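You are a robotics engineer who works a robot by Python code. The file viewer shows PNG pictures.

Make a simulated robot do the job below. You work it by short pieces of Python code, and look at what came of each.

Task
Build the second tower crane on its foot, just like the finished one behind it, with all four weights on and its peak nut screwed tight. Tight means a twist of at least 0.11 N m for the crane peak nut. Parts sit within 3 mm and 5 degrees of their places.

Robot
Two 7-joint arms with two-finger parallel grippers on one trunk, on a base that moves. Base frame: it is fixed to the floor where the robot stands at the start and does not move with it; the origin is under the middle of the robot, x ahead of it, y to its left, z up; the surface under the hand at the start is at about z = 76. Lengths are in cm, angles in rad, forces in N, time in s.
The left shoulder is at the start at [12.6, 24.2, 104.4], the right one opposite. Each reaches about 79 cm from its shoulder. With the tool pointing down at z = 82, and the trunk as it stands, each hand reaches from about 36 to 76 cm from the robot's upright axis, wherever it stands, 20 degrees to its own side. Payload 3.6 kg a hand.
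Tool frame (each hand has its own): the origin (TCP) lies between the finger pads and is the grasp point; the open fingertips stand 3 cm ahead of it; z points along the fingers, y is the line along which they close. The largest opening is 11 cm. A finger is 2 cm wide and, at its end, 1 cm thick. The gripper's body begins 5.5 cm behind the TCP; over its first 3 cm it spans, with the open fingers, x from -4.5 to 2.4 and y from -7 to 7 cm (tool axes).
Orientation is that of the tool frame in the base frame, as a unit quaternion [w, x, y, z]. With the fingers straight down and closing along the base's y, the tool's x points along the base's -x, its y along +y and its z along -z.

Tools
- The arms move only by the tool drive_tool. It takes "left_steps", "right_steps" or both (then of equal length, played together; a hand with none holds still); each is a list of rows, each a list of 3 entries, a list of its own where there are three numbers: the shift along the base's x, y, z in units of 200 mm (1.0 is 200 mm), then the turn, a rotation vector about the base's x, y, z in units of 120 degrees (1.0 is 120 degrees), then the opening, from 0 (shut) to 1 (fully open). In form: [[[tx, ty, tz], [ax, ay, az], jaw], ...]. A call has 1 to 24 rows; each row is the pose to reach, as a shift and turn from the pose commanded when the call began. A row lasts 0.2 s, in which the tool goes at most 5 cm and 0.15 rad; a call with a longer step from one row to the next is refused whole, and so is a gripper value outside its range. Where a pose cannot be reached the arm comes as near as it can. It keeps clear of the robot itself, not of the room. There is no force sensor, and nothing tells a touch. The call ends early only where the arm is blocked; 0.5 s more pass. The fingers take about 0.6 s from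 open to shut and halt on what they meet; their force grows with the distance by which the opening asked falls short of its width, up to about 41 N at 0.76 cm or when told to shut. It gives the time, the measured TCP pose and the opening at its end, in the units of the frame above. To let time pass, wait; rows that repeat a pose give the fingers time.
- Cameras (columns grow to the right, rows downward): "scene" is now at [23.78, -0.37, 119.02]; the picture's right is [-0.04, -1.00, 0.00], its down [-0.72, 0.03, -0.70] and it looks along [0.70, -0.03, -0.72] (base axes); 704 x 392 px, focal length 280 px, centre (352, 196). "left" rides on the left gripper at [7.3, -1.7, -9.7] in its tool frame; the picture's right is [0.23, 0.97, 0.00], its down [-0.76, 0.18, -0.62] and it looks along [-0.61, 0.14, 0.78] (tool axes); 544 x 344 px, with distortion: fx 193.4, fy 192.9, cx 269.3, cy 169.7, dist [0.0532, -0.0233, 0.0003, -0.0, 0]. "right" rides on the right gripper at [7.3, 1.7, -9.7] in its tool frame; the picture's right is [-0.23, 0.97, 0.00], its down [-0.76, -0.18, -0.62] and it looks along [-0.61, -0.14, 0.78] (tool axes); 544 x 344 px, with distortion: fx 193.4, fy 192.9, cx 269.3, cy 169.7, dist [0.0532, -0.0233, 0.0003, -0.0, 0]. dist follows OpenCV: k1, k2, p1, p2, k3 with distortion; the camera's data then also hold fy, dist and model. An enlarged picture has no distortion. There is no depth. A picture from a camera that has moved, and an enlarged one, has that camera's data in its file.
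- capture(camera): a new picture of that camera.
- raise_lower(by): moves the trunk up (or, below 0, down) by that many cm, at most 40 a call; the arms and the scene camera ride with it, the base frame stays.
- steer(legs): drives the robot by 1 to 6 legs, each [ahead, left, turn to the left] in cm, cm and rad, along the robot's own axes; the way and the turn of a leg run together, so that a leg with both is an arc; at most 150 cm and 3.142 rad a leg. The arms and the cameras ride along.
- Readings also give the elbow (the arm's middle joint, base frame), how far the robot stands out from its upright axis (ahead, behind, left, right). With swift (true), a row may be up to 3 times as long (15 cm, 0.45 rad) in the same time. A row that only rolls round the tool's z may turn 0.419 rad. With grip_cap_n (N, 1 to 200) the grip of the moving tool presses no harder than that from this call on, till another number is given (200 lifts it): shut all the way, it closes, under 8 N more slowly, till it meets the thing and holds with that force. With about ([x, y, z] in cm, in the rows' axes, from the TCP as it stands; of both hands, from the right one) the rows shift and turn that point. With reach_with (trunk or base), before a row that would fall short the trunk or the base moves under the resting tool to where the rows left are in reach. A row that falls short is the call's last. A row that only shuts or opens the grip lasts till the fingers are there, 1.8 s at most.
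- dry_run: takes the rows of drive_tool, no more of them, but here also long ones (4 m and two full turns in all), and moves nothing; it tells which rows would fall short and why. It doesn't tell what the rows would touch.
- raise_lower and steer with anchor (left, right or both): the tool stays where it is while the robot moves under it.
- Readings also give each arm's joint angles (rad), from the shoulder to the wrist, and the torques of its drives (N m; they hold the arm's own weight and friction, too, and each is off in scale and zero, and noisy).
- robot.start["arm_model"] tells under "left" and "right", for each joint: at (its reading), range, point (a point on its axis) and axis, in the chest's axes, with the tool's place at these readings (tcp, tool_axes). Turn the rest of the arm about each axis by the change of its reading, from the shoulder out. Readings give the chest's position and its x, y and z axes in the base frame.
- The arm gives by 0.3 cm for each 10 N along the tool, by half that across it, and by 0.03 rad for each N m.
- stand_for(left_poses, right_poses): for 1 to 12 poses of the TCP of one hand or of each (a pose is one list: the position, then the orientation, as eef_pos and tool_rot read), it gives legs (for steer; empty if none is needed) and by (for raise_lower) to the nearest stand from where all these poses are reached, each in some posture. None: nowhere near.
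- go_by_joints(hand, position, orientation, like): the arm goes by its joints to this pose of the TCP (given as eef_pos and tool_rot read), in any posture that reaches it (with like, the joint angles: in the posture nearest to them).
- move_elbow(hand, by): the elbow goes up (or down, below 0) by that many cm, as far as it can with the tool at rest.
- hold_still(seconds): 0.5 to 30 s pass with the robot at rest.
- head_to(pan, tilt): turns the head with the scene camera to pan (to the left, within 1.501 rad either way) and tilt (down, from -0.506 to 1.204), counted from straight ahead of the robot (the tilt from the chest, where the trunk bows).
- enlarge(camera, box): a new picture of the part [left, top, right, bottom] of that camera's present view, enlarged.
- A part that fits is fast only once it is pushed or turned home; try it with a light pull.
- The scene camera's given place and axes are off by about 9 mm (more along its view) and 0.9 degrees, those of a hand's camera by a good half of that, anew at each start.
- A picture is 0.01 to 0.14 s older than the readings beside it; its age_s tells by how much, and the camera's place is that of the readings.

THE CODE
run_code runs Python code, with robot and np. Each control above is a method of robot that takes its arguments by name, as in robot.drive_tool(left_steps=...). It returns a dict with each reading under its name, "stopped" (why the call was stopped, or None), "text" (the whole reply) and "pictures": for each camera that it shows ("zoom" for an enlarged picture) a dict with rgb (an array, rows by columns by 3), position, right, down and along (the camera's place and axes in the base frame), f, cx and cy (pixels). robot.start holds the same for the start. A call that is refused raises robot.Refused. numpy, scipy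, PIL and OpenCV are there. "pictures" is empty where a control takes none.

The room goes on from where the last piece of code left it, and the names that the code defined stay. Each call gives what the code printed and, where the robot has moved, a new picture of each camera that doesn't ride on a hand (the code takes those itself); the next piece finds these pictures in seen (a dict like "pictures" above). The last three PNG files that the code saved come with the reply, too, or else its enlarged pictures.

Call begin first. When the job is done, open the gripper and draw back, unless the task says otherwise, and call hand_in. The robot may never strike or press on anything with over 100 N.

Request:
begin()

```text
The code runs in /workdir/runs/start0.
time_s: 0.0
left_eef_pos: [46.98, 23.49, 105.37]
left_tool_rot: [-0.001, -0.001, 1.0, 0.0]
left_finger_gap: 11.0
left_joint angles: [2.51, 0.878, -1.709, 1.899, 2.859, -2.218, 1.833]
left_joint torques: [11.45, -3.92, 6.44, -2.77, -0.07, -0.02, -0.01]
left_elbow: [30.5, 46.36, 117.42]
right_eef_pos: [42.02, -14.48, 107.36]
right_tool_rot: [-0.001, 0.0, 1.0, 0.0]
right_finger_gap: 11.0
right_joint angles: [2.435, 0.672, -1.47, 1.976, -1.78, 2.244, -2.552]
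right_joint torques: [12.37, -2.16, 6.37, -3.91, 0.05, -0.17, 0.0]
right_elbow: [34.3, -41.42, 118.61]
trunk travel left (down, up): [-16.3, 60.0]
robot x, y, heading: [-0.1, 0.08, -0.004]
stands out: [52.5, 27.0, 53.1, 47.6]
chest position: [10.69, 0.03, 105.0]
chest axes: [[0.9548, 0.0, -0.2972], [0.0, 1.0, 0.0], [0.2972, 0.0, 0.9548]]
head pan, tilt: [-0.042, 0.799]
at 0 s; pictures: scene
```

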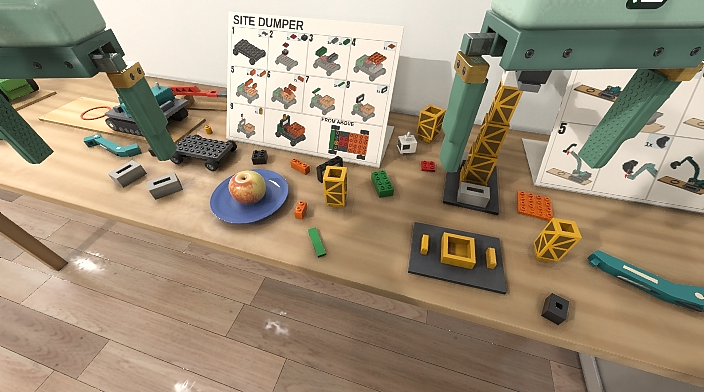

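```python
import json
from PIL import Image
s=robot.start
for k,v in s.items():
    if k not in('pictures',): print(k, v)
print({k:(v if k!='rgb' else v.shape) for k,v in s['pictures']['scene'].items()})
for c in ['left','right']:
    r=robot.capture(camera=c)
    p=r['pictures'][c]
    print({k:(v if k!='rgb' else v.shape) for k,v in p.items()})
    Image.fromarray(p['rgb']).resize((1088,688),Image.LANCZOS).save(c+'.png')
```

```text
stopped None
text time_s: 0.0
left_eef_pos: [46.98, 23.49, 105.37]
left_tool_rot: [-0.001, -0.001, 1.0, 0.0]
left_finger_gap: 11.0
left_joint angles: [2.51, 0.878, -1.709, 1.899, 2.859, -2.218, 1.833]
left_joint torques: [11.45, -3.92, 6.44, -2.77, -0.07, -0.02, -0.01]
left_elbow: [30.5, 46.36, 117.42]
right_eef_pos: [42.02, -14.48, 107.36]
right_tool_rot: [-0.001, 0.0, 1.0, 0.0]
right_finger_gap: 11.0
right_joint angles: [2.435, 0.672, -1.47, 1.976, -1.78, 2.244, -2.552]
right_joint torques: [12.37, -2.16, 6.37, -3.91, 0.05, -0.17, 0.0]
right_elbow: [34.3, -41.42, 118.61]
trunk travel left (down, up): [-16.3, 60.0]
robot x, y, heading: [-0.1, 0.08, -0.004]
stands out: [52.5, 27.0, 53.1, 47.6]
chest position: [10.69, 0.03, 105.0]
chest axes: [[0.9548, 0.0, -0.2972], [0.0, 1.0, 0.0], [0.2972, 0.0, 0.9548]]
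head pan, tilt: [-0.042, 0.799]
time_s 0.0
left_eef_pos [46.98, 23.49, 105.37]
left_tool_rot [-0.001, -0.001, 1.0, 0.0]
left_finger_gap 11.0
left_joint angles [2.51, 0.878, -1.709, 1.899, 2.859, -2.218, 1.833]
left_joint torques [11.45, -3.92, 6.44, -2.77, -0.07, -0.02, -0.01]
left_elbow [30.5, 46.36, 117.42]
right_eef_pos [42.02, -14.48, 107.36]
right_tool_rot [-0.001, 0.0, 1.0, 0.0]
right_finger_gap 11.0
right_joint angles [2.435, 0.672, -1.47, 1.976, -1.78, 2.244, -2.552]
right_joint torques [12.37, -2.16, 6.37, -3.91, 0.05, -0.17, 0.0]
right_elbow [34.3, -41.42, 118.61]
trunk travel left (down, up) [-16.3, 60.0]
robot x, y, heading [-0.1, 0.08, -0.004]
stands out [52.5, 27.0, 53.1, 47.6]
chest position [10.69, 0.03, 105.0]
chest axes [[0.9548, 0.0, -0.2972], [0.0, 1.0, 0.0], [0.2972, 0.0, 0.9548]]
head pan, tilt [-0.042, 0.799]
arm_model {'left': {'at': [2.50926, 0.8786, -1.70938, 1.89857, 2.85885, -2.21779, 1.83207], 'range': [[-1.15192, 2.96706], [-0.40143, 2.56563], [-2.56563, 2.56563], [0.03491, 2.51327], [-2.86234, 2.86234], [-2.86234, 2.86234], [-3.00197, 3.00197]], 'point': [[1.92, 17.36, 0.01], [1.92, 24.17, 0.01], [5.45, 31.37, 4.83], [15.32, 46.34, 17.64], [20.67, 40.08, 22.69], [28.71, 23.5, 29.34], [30.35, 23.5, 24.09]], 'axis': [[0.0, -1.0, 0.0], [-0.807, 0.0, 0.5905], [-0.3768, -0.7699, -0.515], [0.7365, 0.0881, -0.6707], [-0.4105, 0.8462, -0.3396], [-0.9477, 0.223, 0.2285], [-0.2975, 0.0003, 0.9547]], 'slides': [False, False, False, False, False, False, False], 'tcp': [34.36, 23.5, 11.2], 'tool_axes': [[-0.9547, -0.001, -0.2975], [-0.0008, 1.0, -0.0006], [0.2975, -0.0003, -0.9547]]}, 'right': {'at': [2.43456, 0.67195, -1.46957, 1.97606, -1.77989, 2.24519, -2.55237], 'range': [[-1.15192, 2.96706], [-0.40143, 2.56563], [-2.56563, 2.56563], [0.03491, 2.51327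], [-2.86234, 2.86234], [-2.86234, 2.86234], [-3.00197, 3.00197]], 'point': [[1.92, -17.37, 0.01], [1.92, -24.18, 0.01], [6.68, -30.0, 5.58], [18.72, -41.33, 20.15], [21.37, -33.24, 24.74], [23.29, -14.42, 29.81], [24.93, -14.43, 24.55]], 'axis': [[0.0, -1.0, 0.0], [0.7607, 0.0, -0.6491], [0.508, -0.6225, 0.5953], [-0.7976, -0.0791, 0.5979], [0.0985, 0.961, 0.2585], [-0.3114, 0.7194, -0.6209], [0.2968, -0.0004, -0.955]], 'slides': [False, False, False, False, False, False, False], 'tcp': [28.93, -14.43, 11.66], 'tool_axes': [[-0.955, -0.0005, -0.2968], [-0.0004, 1.0, -0.0006], [0.2968, -0.0004, -0.955]]}}
{'position': array([ 23.78,  -0.37, 119.02]), 'right': array([-4.270e-02, -9.991e-01,  1.000e-04]), 'down': array([-0.7166,  0.0306, -0.6968]), 'along': array([ 0.6962, -0.0298, -0.7172]), 'f': 279.8, 'cx': 352.0, 'cy': 196.0, 'age_s': 0.044, 'rgb': (392, 704, 3)}
{'position': array([ 39.58,  21.73, 115.04]), 'right': array([-2.277e-01,  9.737e-01,  5.000e-04]), 'down': array([0.763 , 0.1781, 0.6213]), 'along': array([ 0.6049,  0.1419, -0.7835]), 'f': 193.4, 'cx': 269.3, 'cy': 169.7, 'fy': 192.9, 'dist': array([ 0.0532, -0.0233,  0.0003, -0.    ,  0.    ]), 'model': 'radial', 'age_s': 0.043, 'rgb': (344, 544, 3)}
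{'position': array([ 34.67, -12.73, 117.1 ]), 'right': array([ 2.270e-01,  9.739e-01, -6.000e-04]), 'down': array([ 0.7623, -0.1774,  0.6224]), 'along': array([ 0.6061, -0.1417, -0.7827]), 'f': 193.4, 'cx': 269.3, 'cy': 169.7, 'fy': 192.9, 'dist': array([ 0.0532, -0.0233,  0.0003, -0.    ,  0.    ]), 'model': 'radial', 'age_s': 0.034, 'rgb': (344, 544, 3)}
at 0 s; pictures: left.png, right.png
```

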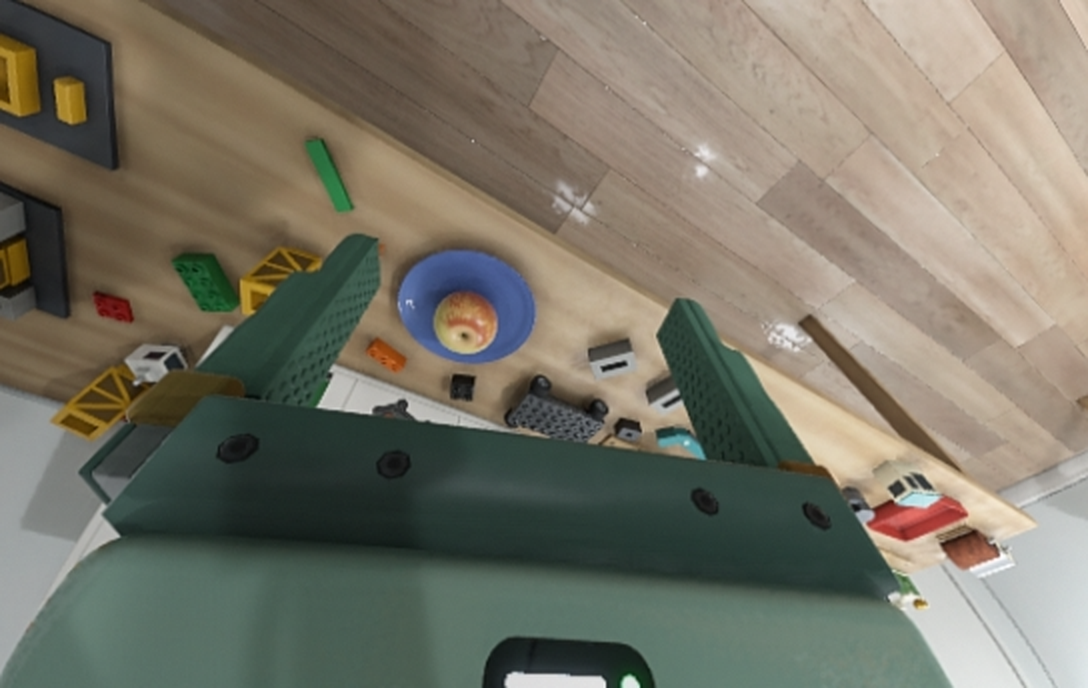

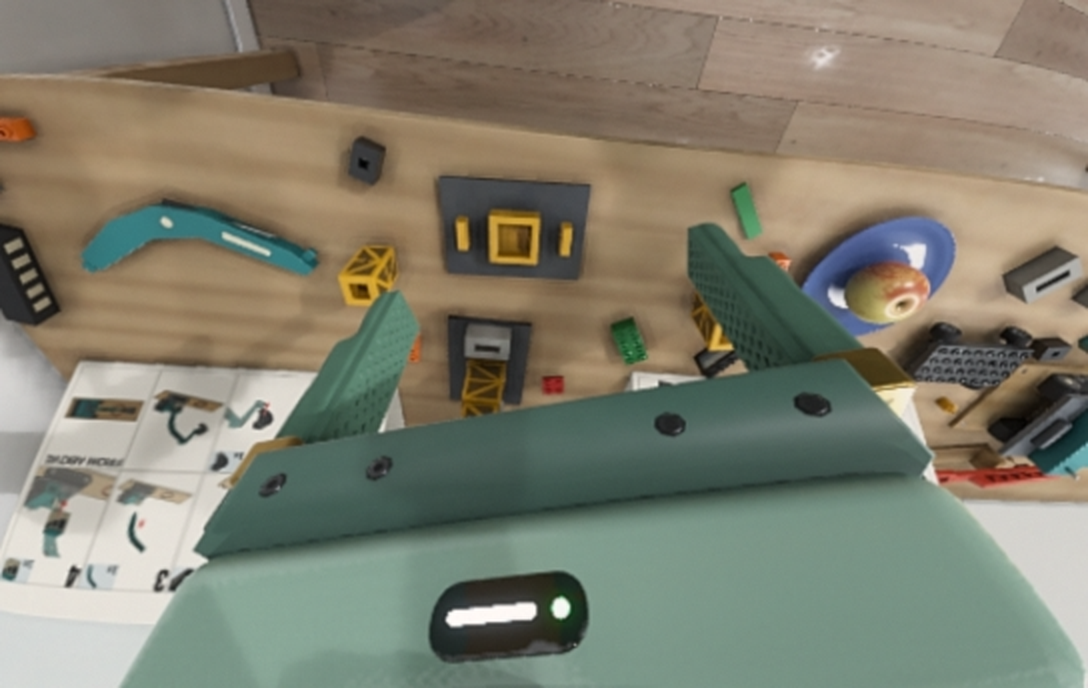

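```python
import cv2, time
from scipy.spatial.transform import Rotation as Rot
def q2R(q): return Rot.from_quat([q[1],q[2],q[3],q[0]]).as_matrix()
def R2q(R):
    q=Rot.from_matrix(R).as_quat(); return [float(q[3]),float(q[0]),float(q[1]),float(q[2])]
def ray(p,u,v):
    if 'dist' in p and p.get('dist') is not None:
        K=np.array([[p['f'],0,p['cx']],[0,p.get('fy',p['f']),p['cy']],[0,0,1.]])
        x,y=cv2.undistortPoints(np.array([[[u,v]]],float),K,np.array(p['dist'],float))[0,0]
    else:
        x,y=(u-p['cx'])/p['f'],(v-p['cy'])/p.get('fy',p['f'])
    d=np.array(p['along'])+x*np.array(p['right'])+y*np.array(p['down'])
    return d/np.linalg.norm(d)
def onz(p,u,v,z):
    d=ray(p,u,v); o=np.array(p['position']); return o+d*(z-o[2])/d[2]
def proj(p,X):
    X=np.atleast_2d(np.array(X,float))-np.array(p['position'])
    c=np.stack([X@np.array(p['right']),X@np.array(p['down']),X@np.array(p['along'])],1)
    x=c[:,0]/c[:,2]; y=c[:,1]/c[:,2]
    if 'dist' in p and p.get('dist') is not None:
        k1,k2,p1,p2,k3=p['dist']; r2=x*x+y*y; g=1+k1*r2+k2*r2*r2+k3*r2**3
        x,y=x*g+2*p1*x*y+p2*(r2+2*x*x), y*g+p1*(r2+2*y*y)+2*p2*x*y
    return np.stack([p['cx']+p['f']*x,p['cy']+p.get('fy',p['f'])*y],1)
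def tri(obs):
    A=np.zeros((3,3));b=np.zeros(3)
    for p,u,v in obs:
        d=ray(p,u,v);M=np.eye(3)-np.outer(d,d);A+=M;b+=M@np.array(p['position'])
    X=np.linalg.solve(A,b)
    return X,[float(np.linalg.norm(proj(p,X)[0]-[u,v])) for p,u,v in obs]
def save(p,name,s=1):
    im=Image.fromarray(p['rgb'])
    if s!=1: im=im.resize((int(im.width*s),int(im.height*s)),Image.LANCZOS)
    im.save(name+'.png')
def cap(c): return robot.capture(camera=c)['pictures'][c]
def zoom(c,box): return robot.enlarge(camera=c,box=[int(b) for b in box])['pictures']['zoom']
P={}
for i,(pan,tilt) in enumerate([(0.7,0.6),(-0.8,0.6)]):
    r=robot.head_to(pan=pan,tilt=tilt)
    P['h%d'%i]=cap('scene'); save(P['h%d'%i],'h%d'%i,2)
r=robot.head_to(pan=-0.3,tilt=0.4)
print(r['text'])
```

```text
time_s: 4.8
left_eef_pos: [46.95, 23.5, 105.41]
left_tool_rot: [-0.001, -0.001, 1.0, 0.0]
left_finger_gap: 11.0
left_joint angles: [2.512, 0.878, -1.71, 1.899, 2.861, -2.218, 1.833]
left_joint torques: [11.17, -3.36, 6.74, -3.0, -0.08, -0.03, -0.01]
left_elbow: [30.62, 46.32, 117.47]
right_eef_pos: [42.05, -14.47, 107.34]
right_tool_rot: [-0.001, 0.0, 1.0, 0.0]
right_finger_gap: 11.0
right_joint angles: [2.435, 0.672, -1.47, 1.976, -1.78, 2.244, -2.553]
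right_joint torques: [12.53, -2.41, 5.99, -4.03, 0.11, -0.12, -0.06]
right_elbow: [34.3, -41.42, 118.61]
trunk travel left (down, up): [-16.3, 60.0]
robot x, y, heading: [-0.1, 0.08, -0.004]
stands out: [52.5, 27.0, 53.1, 47.6]
chest position: [10.69, 0.03, 105.0]
chest axes: [[0.9548, 0.0, -0.2972], [0.0, 1.0, 0.0], [0.2972, 0.0, 0.9548]]
head pan, tilt: [-0.302, 0.4]
at 5 s; pictures: scene, h0.png, h1.png
```

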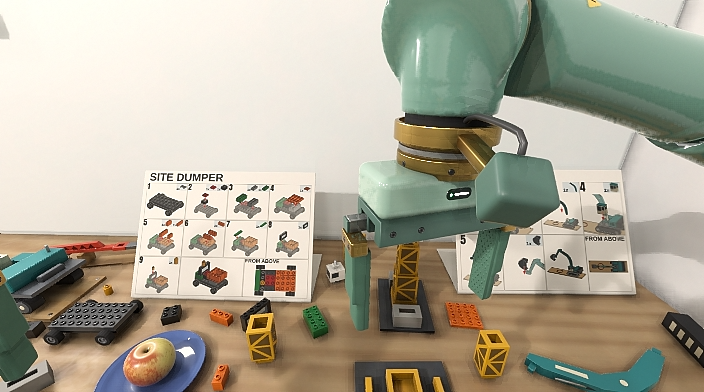

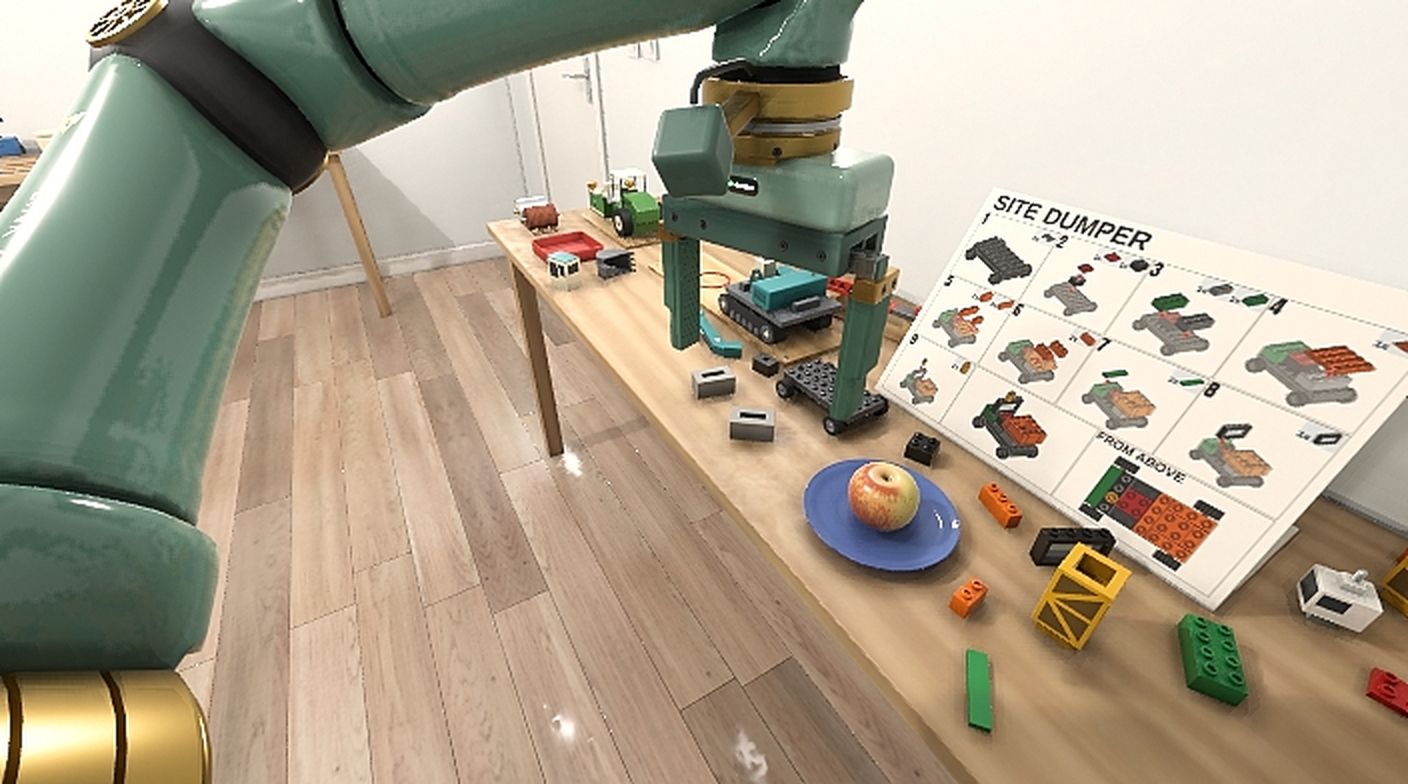

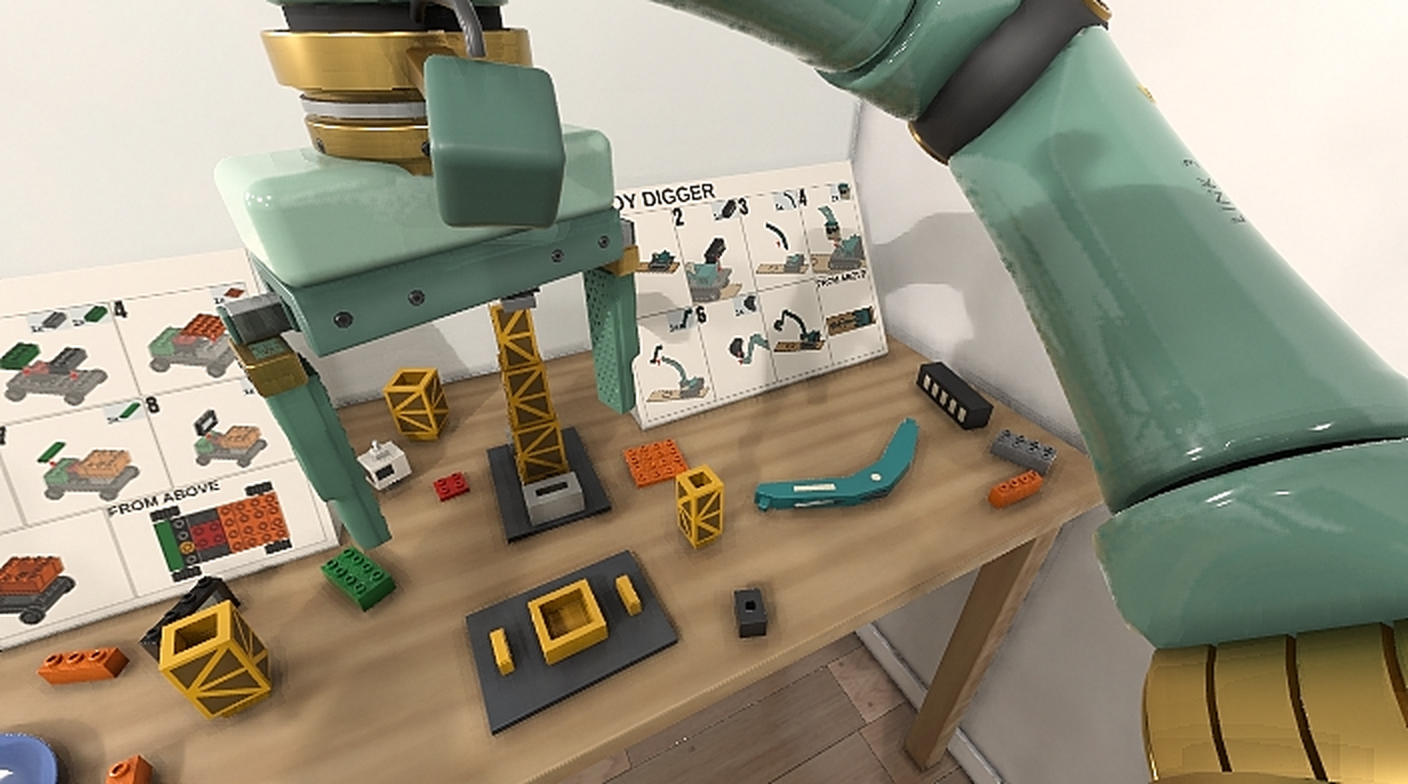

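```python
ST={}
def upd(r):
    global ST
    for k,v in r.items():
        if k not in('pictures','text'): ST[k]=v
    return r
upd(r)
JAW={'left':1.0,'right':1.0}
def pos(h): return np.array(ST[h+'_eef_pos'],float)
def rot(h): return q2R(ST[h+'_tool_rot'])
def Rdown(yaw):  # tool down; yaw 0: closing along y, camera toward the robot
    return Rot.from_euler('z',yaw).as_matrix()@np.diag([-1.,1.,-1.])
def rows_to(h,p,R=None,jaw=None,step=3.0,astep=0.12,p0=None,R0=None,minrows=1):
    p0=pos(h) if p0 is None else p0; R0=rot(h) if R0 is None else R0
    d=np.array(p,float)-p0
    rv=np.zeros(3) if R is None else Rot.from_matrix(R@R0.T).as_rotvec()
    n=max(minrows,int(np.ceil(np.linalg.norm(d)/step)),int(np.ceil(np.linalg.norm(rv)/astep)))
    j=JAW[h] if jaw is None else jaw
    return [[list(d*(i+1)/n/20),list(rv*(i+1)/n/np.radians(120)),float(j)] for i in range(n)]
def brief(h):
    R=rot(h)
    print(h,'pos',np.round(pos(h),2),'z',np.round(R[:,2],3),'y',np.round(R[:,1],3),'gap',ST[h+'_finger_gap'],'t',ST['time_s'],'stop',ST.get('stopped'))
def move(h,p,R=None,jaw=None,step=3.0,astep=0.12,minrows=1,quiet=False,**kw):
    while True:
        rows=rows_to(h,p,R,jaw,step,astep,minrows=minrows)
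        more=len(rows)>24
        r=upd(robot.drive_tool(**{h+'_steps':rows[:24]},**kw))
        if jaw is not None: JAW[h]=jaw
        if r['stopped'] or not more: break
    if not quiet or r['stopped']: brief(h)
    return r
def rel(h,d,rv=(0,0,0),jaw=None,n=None,step=3.0,astep=0.12,quiet=False,**kw):
    d=np.array(d,float); rv=np.array(rv,float)
    if n is None: n=max(1,int(np.ceil(np.linalg.norm(d)/step)),int(np.ceil(np.linalg.norm(rv)/astep)))
    j=JAW[h] if jaw is None else jaw
    rows=[[list(d*(i+1)/n/20),list(rv*(i+1)/n/np.radians(120)),float(j)] for i in range(n)]
    r=upd(robot.drive_tool(**{h+'_steps':rows},**kw)); JAW[h]=j
    if not quiet or r['stopped']: brief(h)
    return r
r=rel('right',[-3,0,6])
r=move('right',[36,-42,113])
print(r['text']); print(r['pictures'].keys())
r=upd(robot.head_to(pan=-0.35,tilt=0.6))
```

```text
right pos [ 38.89 -14.37 113.52] z [-0.002 -0.    -1.   ] y [-0.002  1.     0.   ] gap 11.0 t 5.9 stop None
right pos [ 37.58 -26.5  113.14] z [-0.002  0.    -1.   ] y [0. 1. 0.] gap 11.0 t 7.5 stop None
time_s: 7.5
left_eef_pos: [46.96, 23.5, 105.38]
left_tool_rot: [-0.001, -0.001, 1.0, 0.0]
left_finger_gap: 11.0
left_joint angles: [2.503, 0.88, -1.709, 1.899, 2.854, -2.215, 1.829]
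left_joint torques: [11.65, -3.65, 6.56, -2.59, -0.11, -0.08, -0.02]
left_elbow: [30.84, 46.38, 117.28]
right_eef_pos: [37.58, -26.5, 113.14]
right_tool_rot: [-0.001, 0.0, 1.0, 0.0]
right_finger_gap: 11.0
right_joint angles: [2.944, 0.99, -1.866, 2.002, -1.705, 2.419, -3.011]
right_joint torques: [8.7, -7.04, 5.44, -4.45, -0.02, -0.04, 0.05]
right_elbow: [22.47, -48.67, 121.31]
right hand out of reach, approached as far as the arm can: row 5 (row 5: joint 1, 7 at its end (1 is at the shoulder); short by 1.7 cm and 0.0 rad)
right joints allow a turn about the tool's z of: [6.109, 0.0]
trunk travel left (down, up): [-16.3, 60.0]
robot x, y, heading: [-0.1, 0.08, -0.004]
stands out: [52.5, 27.0, 53.1, 55.8]
chest position: [10.72, 0.09, 105.06]
chest axes: [[0.9554, 0.0, -0.2952], [0.0001, 1.0, 0.0], [0.2952, 0.0, 0.9554]]
head pan, tilt: [-0.302, 0.4]
dict_keys([])
at 9 s; pictures: scene
```

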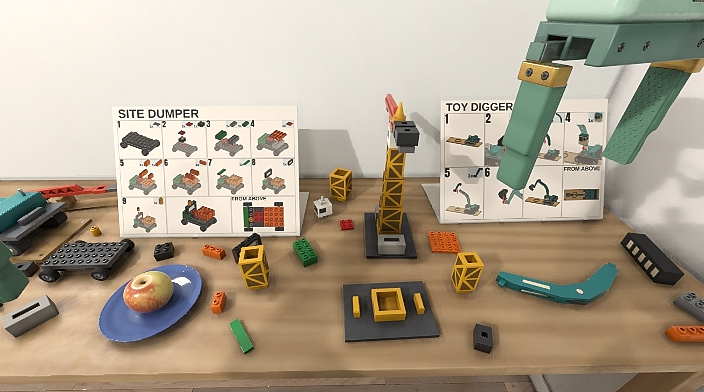

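```python
P['s1']=seen['scene']
P['z1']=zoom('scene',[340,80,450,180]); save(P['z1'],'z1')
P['z2']=zoom('scene',[340,165,450,265]); save(P['z2'],'z2')
P['z3']=zoom('scene',[330,240,510,360]); save(P['z3'],'z3')
print({k:(v if k!='rgb' else v.shape) for k,v in P['z1'].items()})
```

```text
{'position': array([ 24.04,  -3.4 , 121.07]), 'right': array([-3.439e-01, -9.390e-01,  2.000e-04]), 'down': array([-0.5298,  0.1939, -0.8257]), 'along': array([ 0.7753, -0.284 , -0.5641]), 'f': 1096.6, 'cx': 183.4, 'cy': 454.7, 'age_s': 0.045, 'rgb': (392, 704, 3)}
at 9 s; pictures: z1.png, z2.png, z3.png
```

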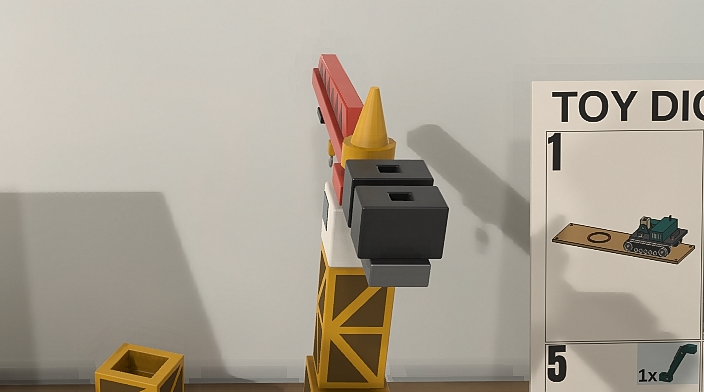

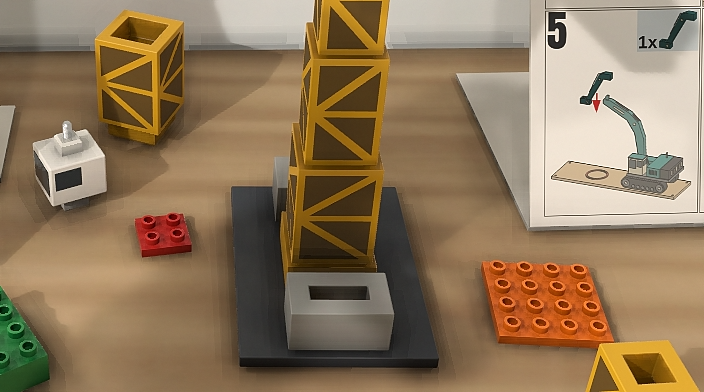

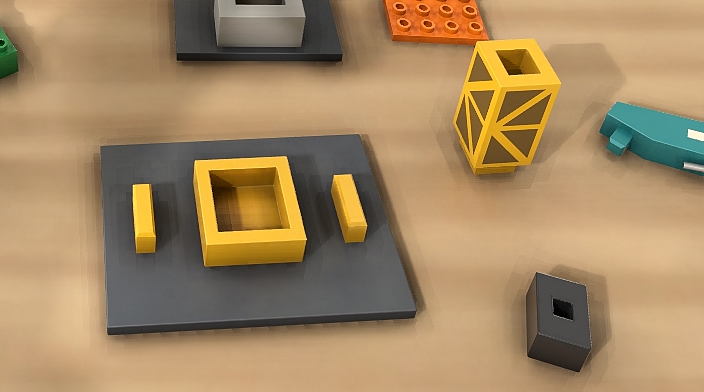

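```python
p=P['s1']
for n,(u,v) in dict(edgeL=(20,376),edgeR=(680,376),footFL=(345,341),footFR=(440,336),footBL=(343,285),footBR=(422,282),modFL=(366,258),modFR=(417,258),modBL=(364,214),wall1=(60,182),wall2=(330,181),mastA=(255,288),mastB=(467,292),mastC=(341,198),cab=(322,217),cw1=(483,347),nut=(97,235),gw=(30,325),cw2=(24,277)).items():
    print(n,np.round(onz(p,u,v,76),1))
r=upd(robot.head_to(pan=0.3,tilt=0.6))
P['s2']=cap('scene'); save(P['s2'],'s2',2)
```

```text
edgeL [58.7 35.9 76. ]
edgeR [ 25.3 -55.3  76. ]
footFL [ 47.2 -10.7  76. ]
footFR [ 42.6 -25.6  76. ]
footBL [ 57.7 -13.9  76. ]
footBR [ 53.1 -28.7  76. ]
modFL [ 62.7 -20.8  76. ]
modFR [ 58.9 -31.1  76. ]
modBL [ 77.1 -26.2  76. ]
wall1 [124.1  55.7  76. ]
wall2 [ 96.1 -22.5  76. ]
mastA [62.9  2.3 76. ]
mastB [ 48.1 -35.5  76. ]
mastC [ 86.1 -22.8  76. ]
cab [ 79.6 -15.5  76. ]
cw1 [ 38.7 -31.   76. ]
nut [91.4 36.3 76. ]
gw [68.2 38.9 76. ]
cw2 [81.5 45.6 76. ]
at 10 s; pictures: scene, s2.png
```

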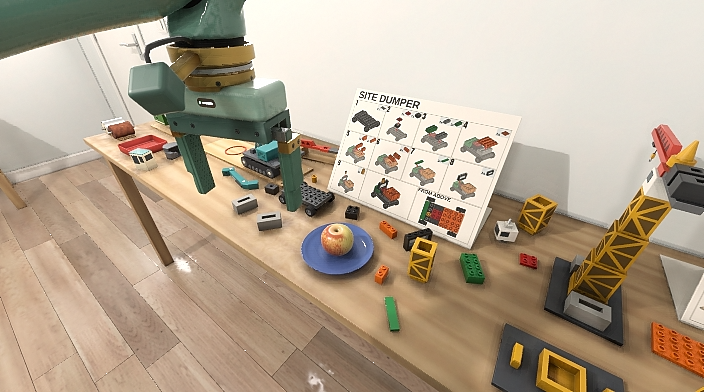

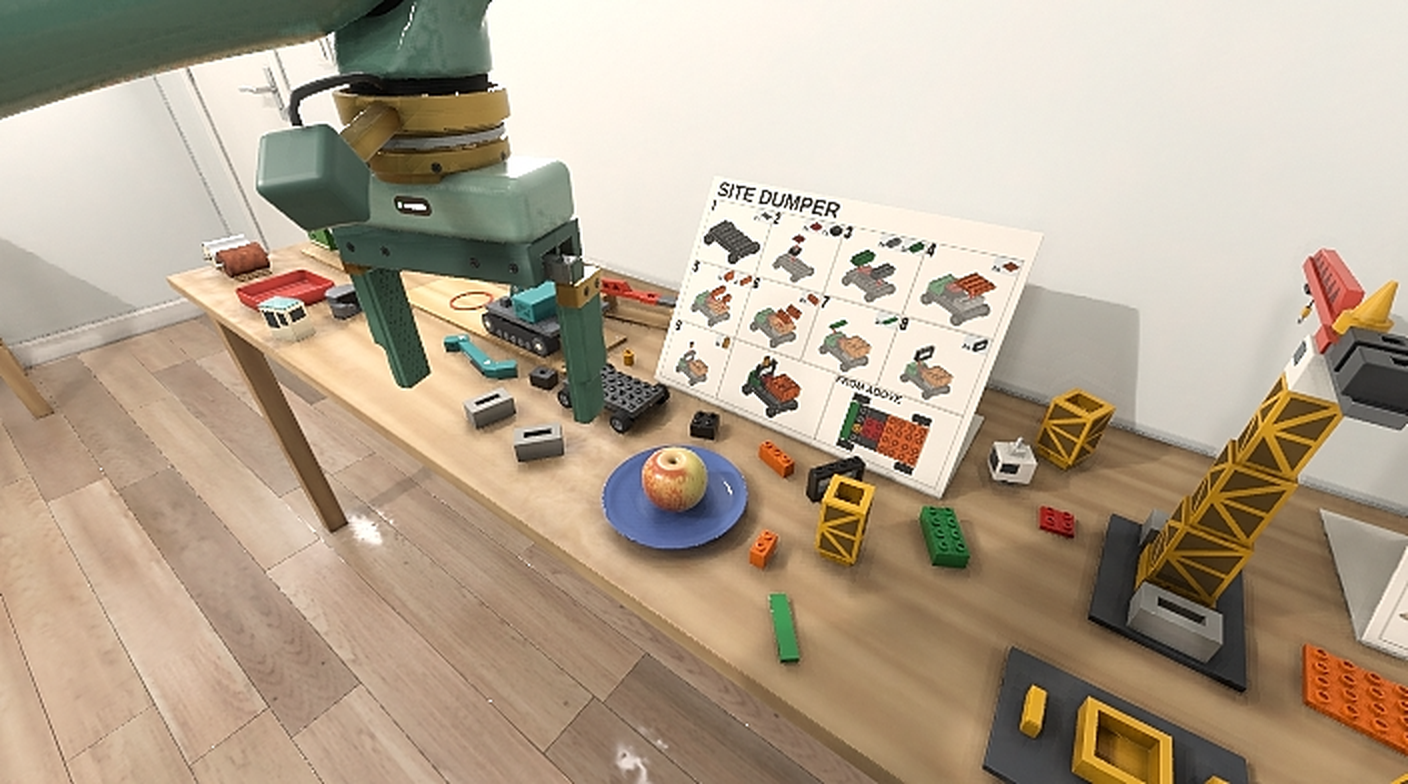

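```python
P['z4']=zoom('scene',[280,125,360,200]); save(P['z4'],'z4',1.5)
P['z5']=zoom('scene',[210,160,330,235]); save(P['z5'],'z5',1.5)
P['z6']=zoom('scene',[470,180,580,260]); save(P['z6'],'z6',1.5)
```

```text
at 10 s; pictures: z4.png, z5.png, z6.png
```

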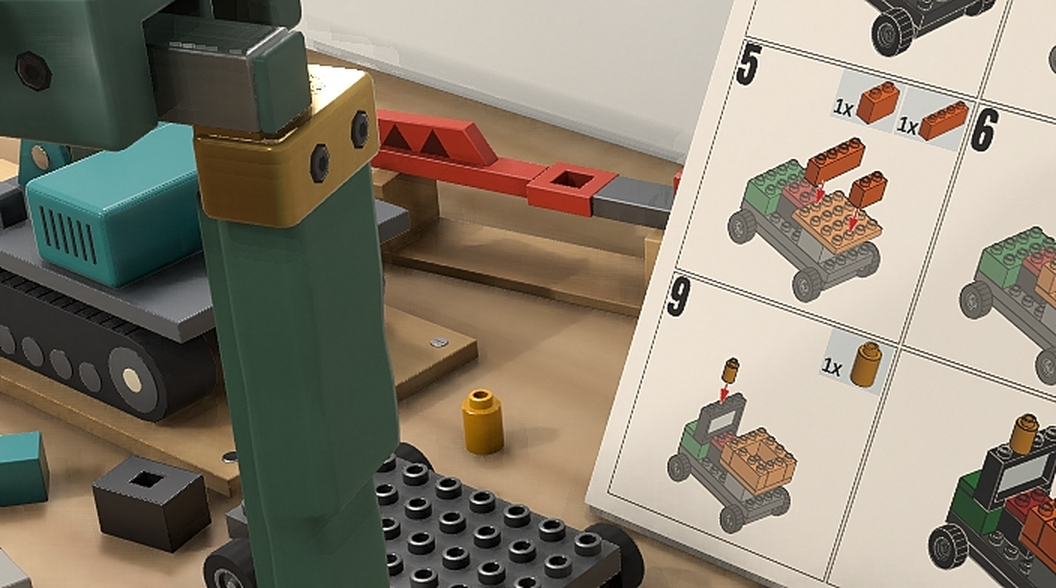

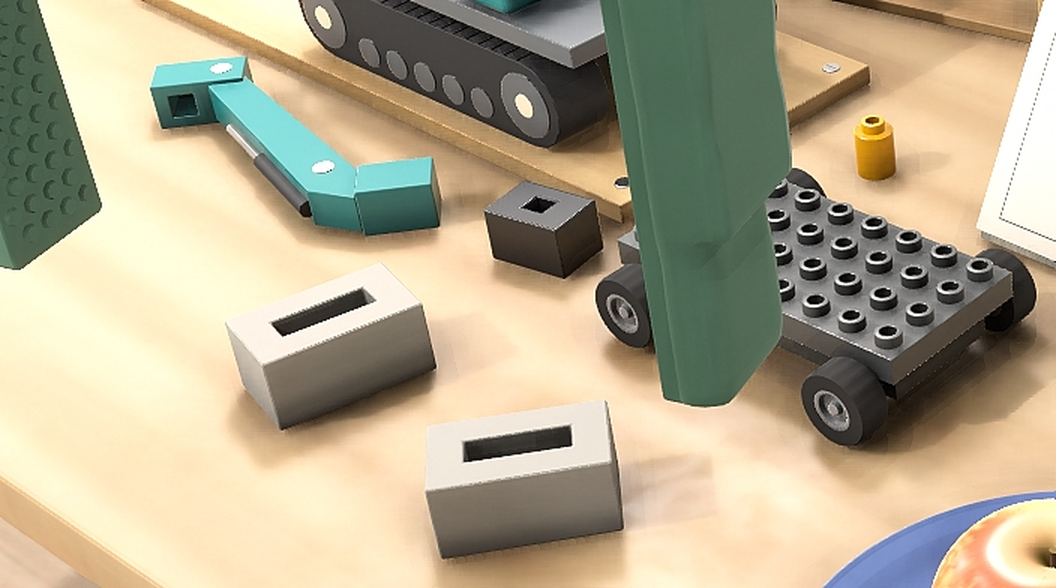

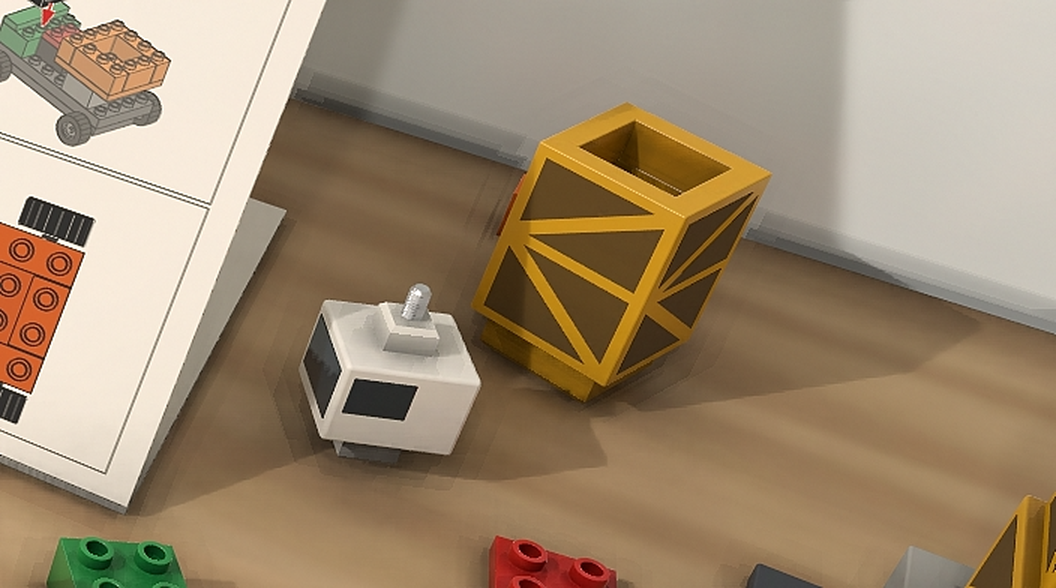

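```python
r=upd(robot.raise_lower(by=25)); print(r['text'])
r=upd(robot.steer(legs=[[0,0,-0.345]])); print(r['text'])
r=upd(robot.head_to(pan=0.0,tilt=0.8))
```

```text
time_s: 13.6
left_eef_pos: [46.95, 23.44, 130.31]
left_tool_rot: [-0.003, -0.001, 1.0, 0.001]
left_finger_gap: 11.0
left_joint angles: [2.318, 0.691, -1.937, 1.55, 2.78, -2.068, 1.491]
left_joint torques: [13.55, -2.59, 6.69, -2.79, 0.02, -0.01, 0.02]
left_elbow: [25.34, 41.98, 145.02]
right_eef_pos: [28.13, -26.6, 143.52]
right_tool_rot: [0.1, 0.003, 0.995, 0.001]
right_finger_gap: 11.0
right_joint angles: [2.965, 0.958, -1.953, 1.963, -1.665, 2.365, -3.021]
right_joint torques: [7.09, -7.56, 4.43, -5.41, -0.1, -0.23, -0.07]
right_elbow: [10.3, -48.13, 148.66]
trunk travel left (down, up): [-41.3, 35.0]
robot x, y, heading: [-0.1, 0.08, -0.004]
stands out: [52.3, 27.0, 49.5, 55.4]
chest position: [2.43, 0.09, 129.66]
chest axes: [[0.9977, 0.0, -0.0679], [0.0, 1.0, 0.0], [0.0679, 0.0, 0.9977]]
head pan, tilt: [0.298, 0.599]
the right hand was carried 9.4 cm aside
time_s: 15.1
left_eef_pos: [52.21, 6.21, 130.41]
left_tool_rot: [-0.002, 0.171, 0.985, 0.0]
left_finger_gap: 11.0
left_joint angles: [2.32, 0.691, -1.937, 1.552, 2.78, -2.068, 1.491]
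left_joint torques: [13.49, -2.96, 6.97, -2.61, -0.05, 0.07, 0.02]
left_elbow: [37.8, 30.99, 144.9]
right_eef_pos: [17.46, -34.38, 143.56]
right_tool_rot: [0.1, 0.174, 0.979, -0.016]
right_finger_gap: 11.0
right_joint angles: [2.965, 0.956, -1.95, 1.963, -1.663, 2.363, -3.018]
right_joint torques: [6.66, -7.6, 4.1, -5.3, -0.15, -0.25, 0.0]
right_elbow: [-6.31, -48.62, 148.85]
trunk travel left (down, up): [-41.0, 35.3]
robot x, y, heading: [-0.08, -0.15, -0.348]
stands out: [52.2, 30.0, 49.6, 55.3]
chest position: [2.37, -0.84, 129.71]
chest axes: [[0.9383, -0.3392, -0.0676], [0.3399, 0.9405, -0.0004], [0.0637, -0.0226, 0.9977]]
head pan, tilt: [0.298, 0.599]
at 16 s; pictures: scene
```

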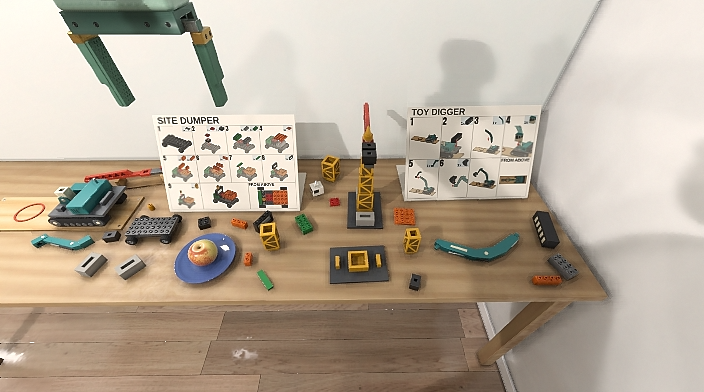

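```python
P['s3']=seen['scene']
P['z7']=zoom('scene',[300,95,420,235]); save(P['z7'],'z7',1.5)
r=upd(robot.steer(legs=[[0,60,0]])); print(r['text'])
P['s4']=cap('scene'); save(P['s4'],'s4',2)
```

```text
time_s: 20.5
left_eef_pos: [72.42, 62.66, 130.4]
left_tool_rot: [-0.001, 0.172, 0.985, 0.001]
left_finger_gap: 11.0
left_joint angles: [2.32, 0.691, -1.937, 1.552, 2.78, -2.068, 1.491]
left_joint torques: [13.73, -3.2, 6.25, -3.22, -0.07, -0.09, 0.0]
left_elbow: [58.11, 87.69, 144.66]
right_eef_pos: [37.97, 22.13, 143.52]
right_tool_rot: [0.1, 0.176, 0.979, -0.016]
right_finger_gap: 11.0
right_joint angles: [2.965, 0.956, -1.951, 1.963, -1.663, 2.365, -3.018]
right_joint torques: [6.45, -7.04, 4.77, -4.93, 0.02, -0.33, 0.02]
right_elbow: [13.57, 7.94, 148.68]
trunk travel left (down, up): [-41.0, 35.3]
robot x, y, heading: [20.08, 56.47, -0.347]
stands out: [52.2, 30.0, 49.4, 55.5]
chest position: [22.73, 55.67, 129.64]
chest axes: [[0.9383, -0.3391, -0.0675], [0.34, 0.9404, 0.001], [0.0632, -0.0239, 0.9977]]
head pan, tilt: [0.0, 0.799]
at 20 s; pictures: scene, z7.png, s4.png
```

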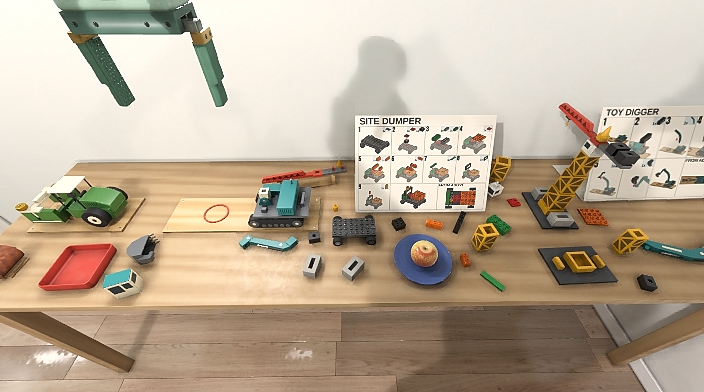

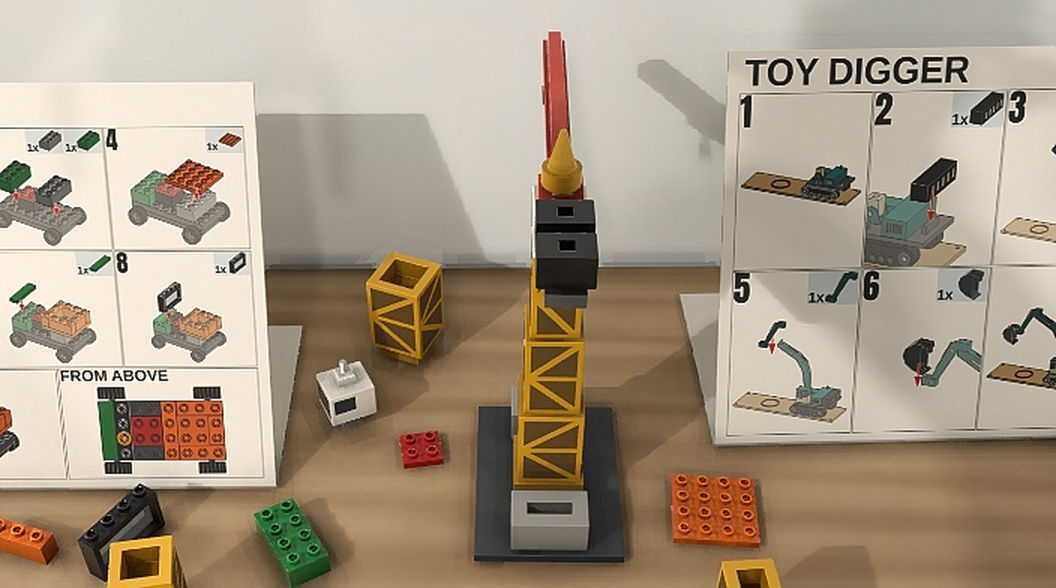

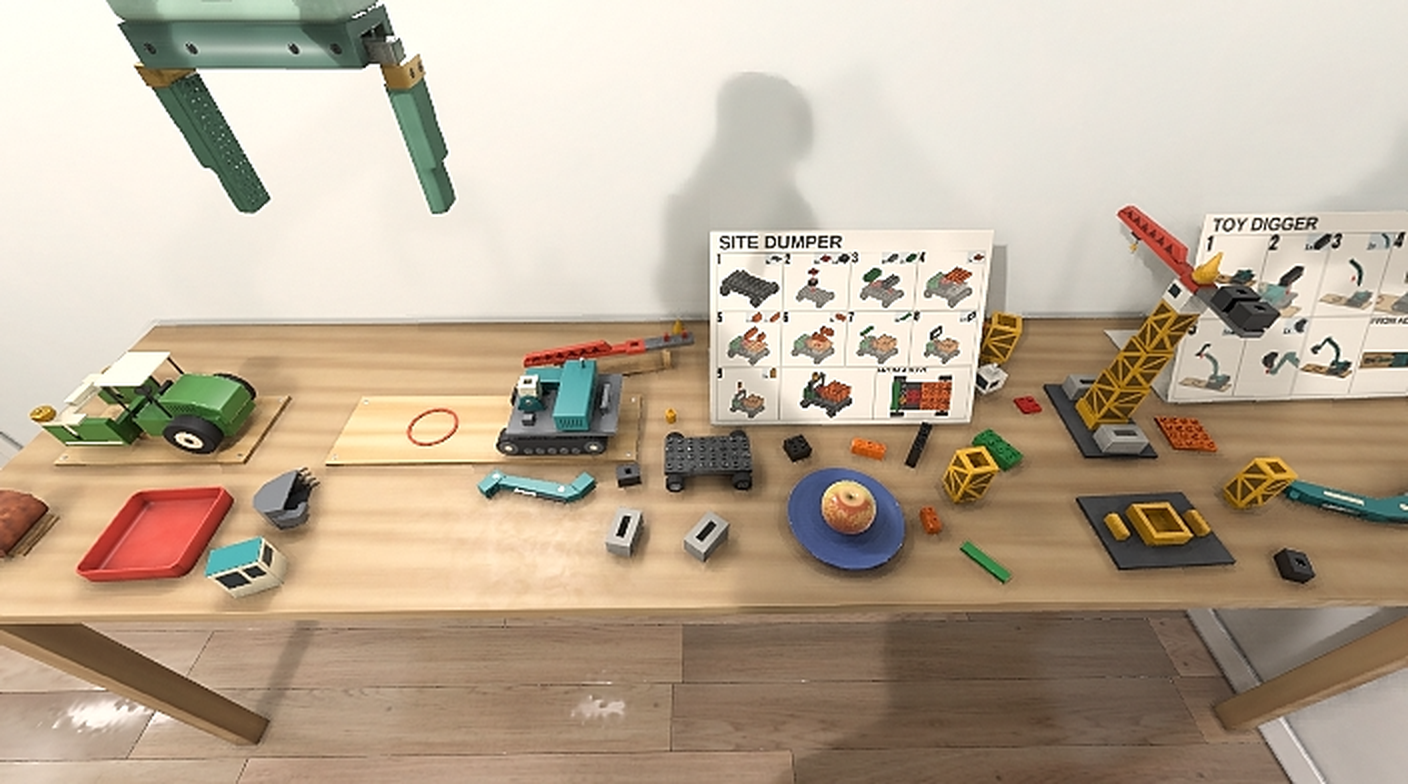

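```python
P['z8']=zoom('scene',[250,140,366,205]); save(P['z8'],'z8',2)
P['z9']=zoom('scene',[540,95,660,175]); save(P['z9'],'z9',2)
P['z10']=zoom('scene',[500,150,660,290]); save(P['z10'],'z10',2)
```

```text
at 20 s; pictures: z8.png, z9.png, z10.png
```

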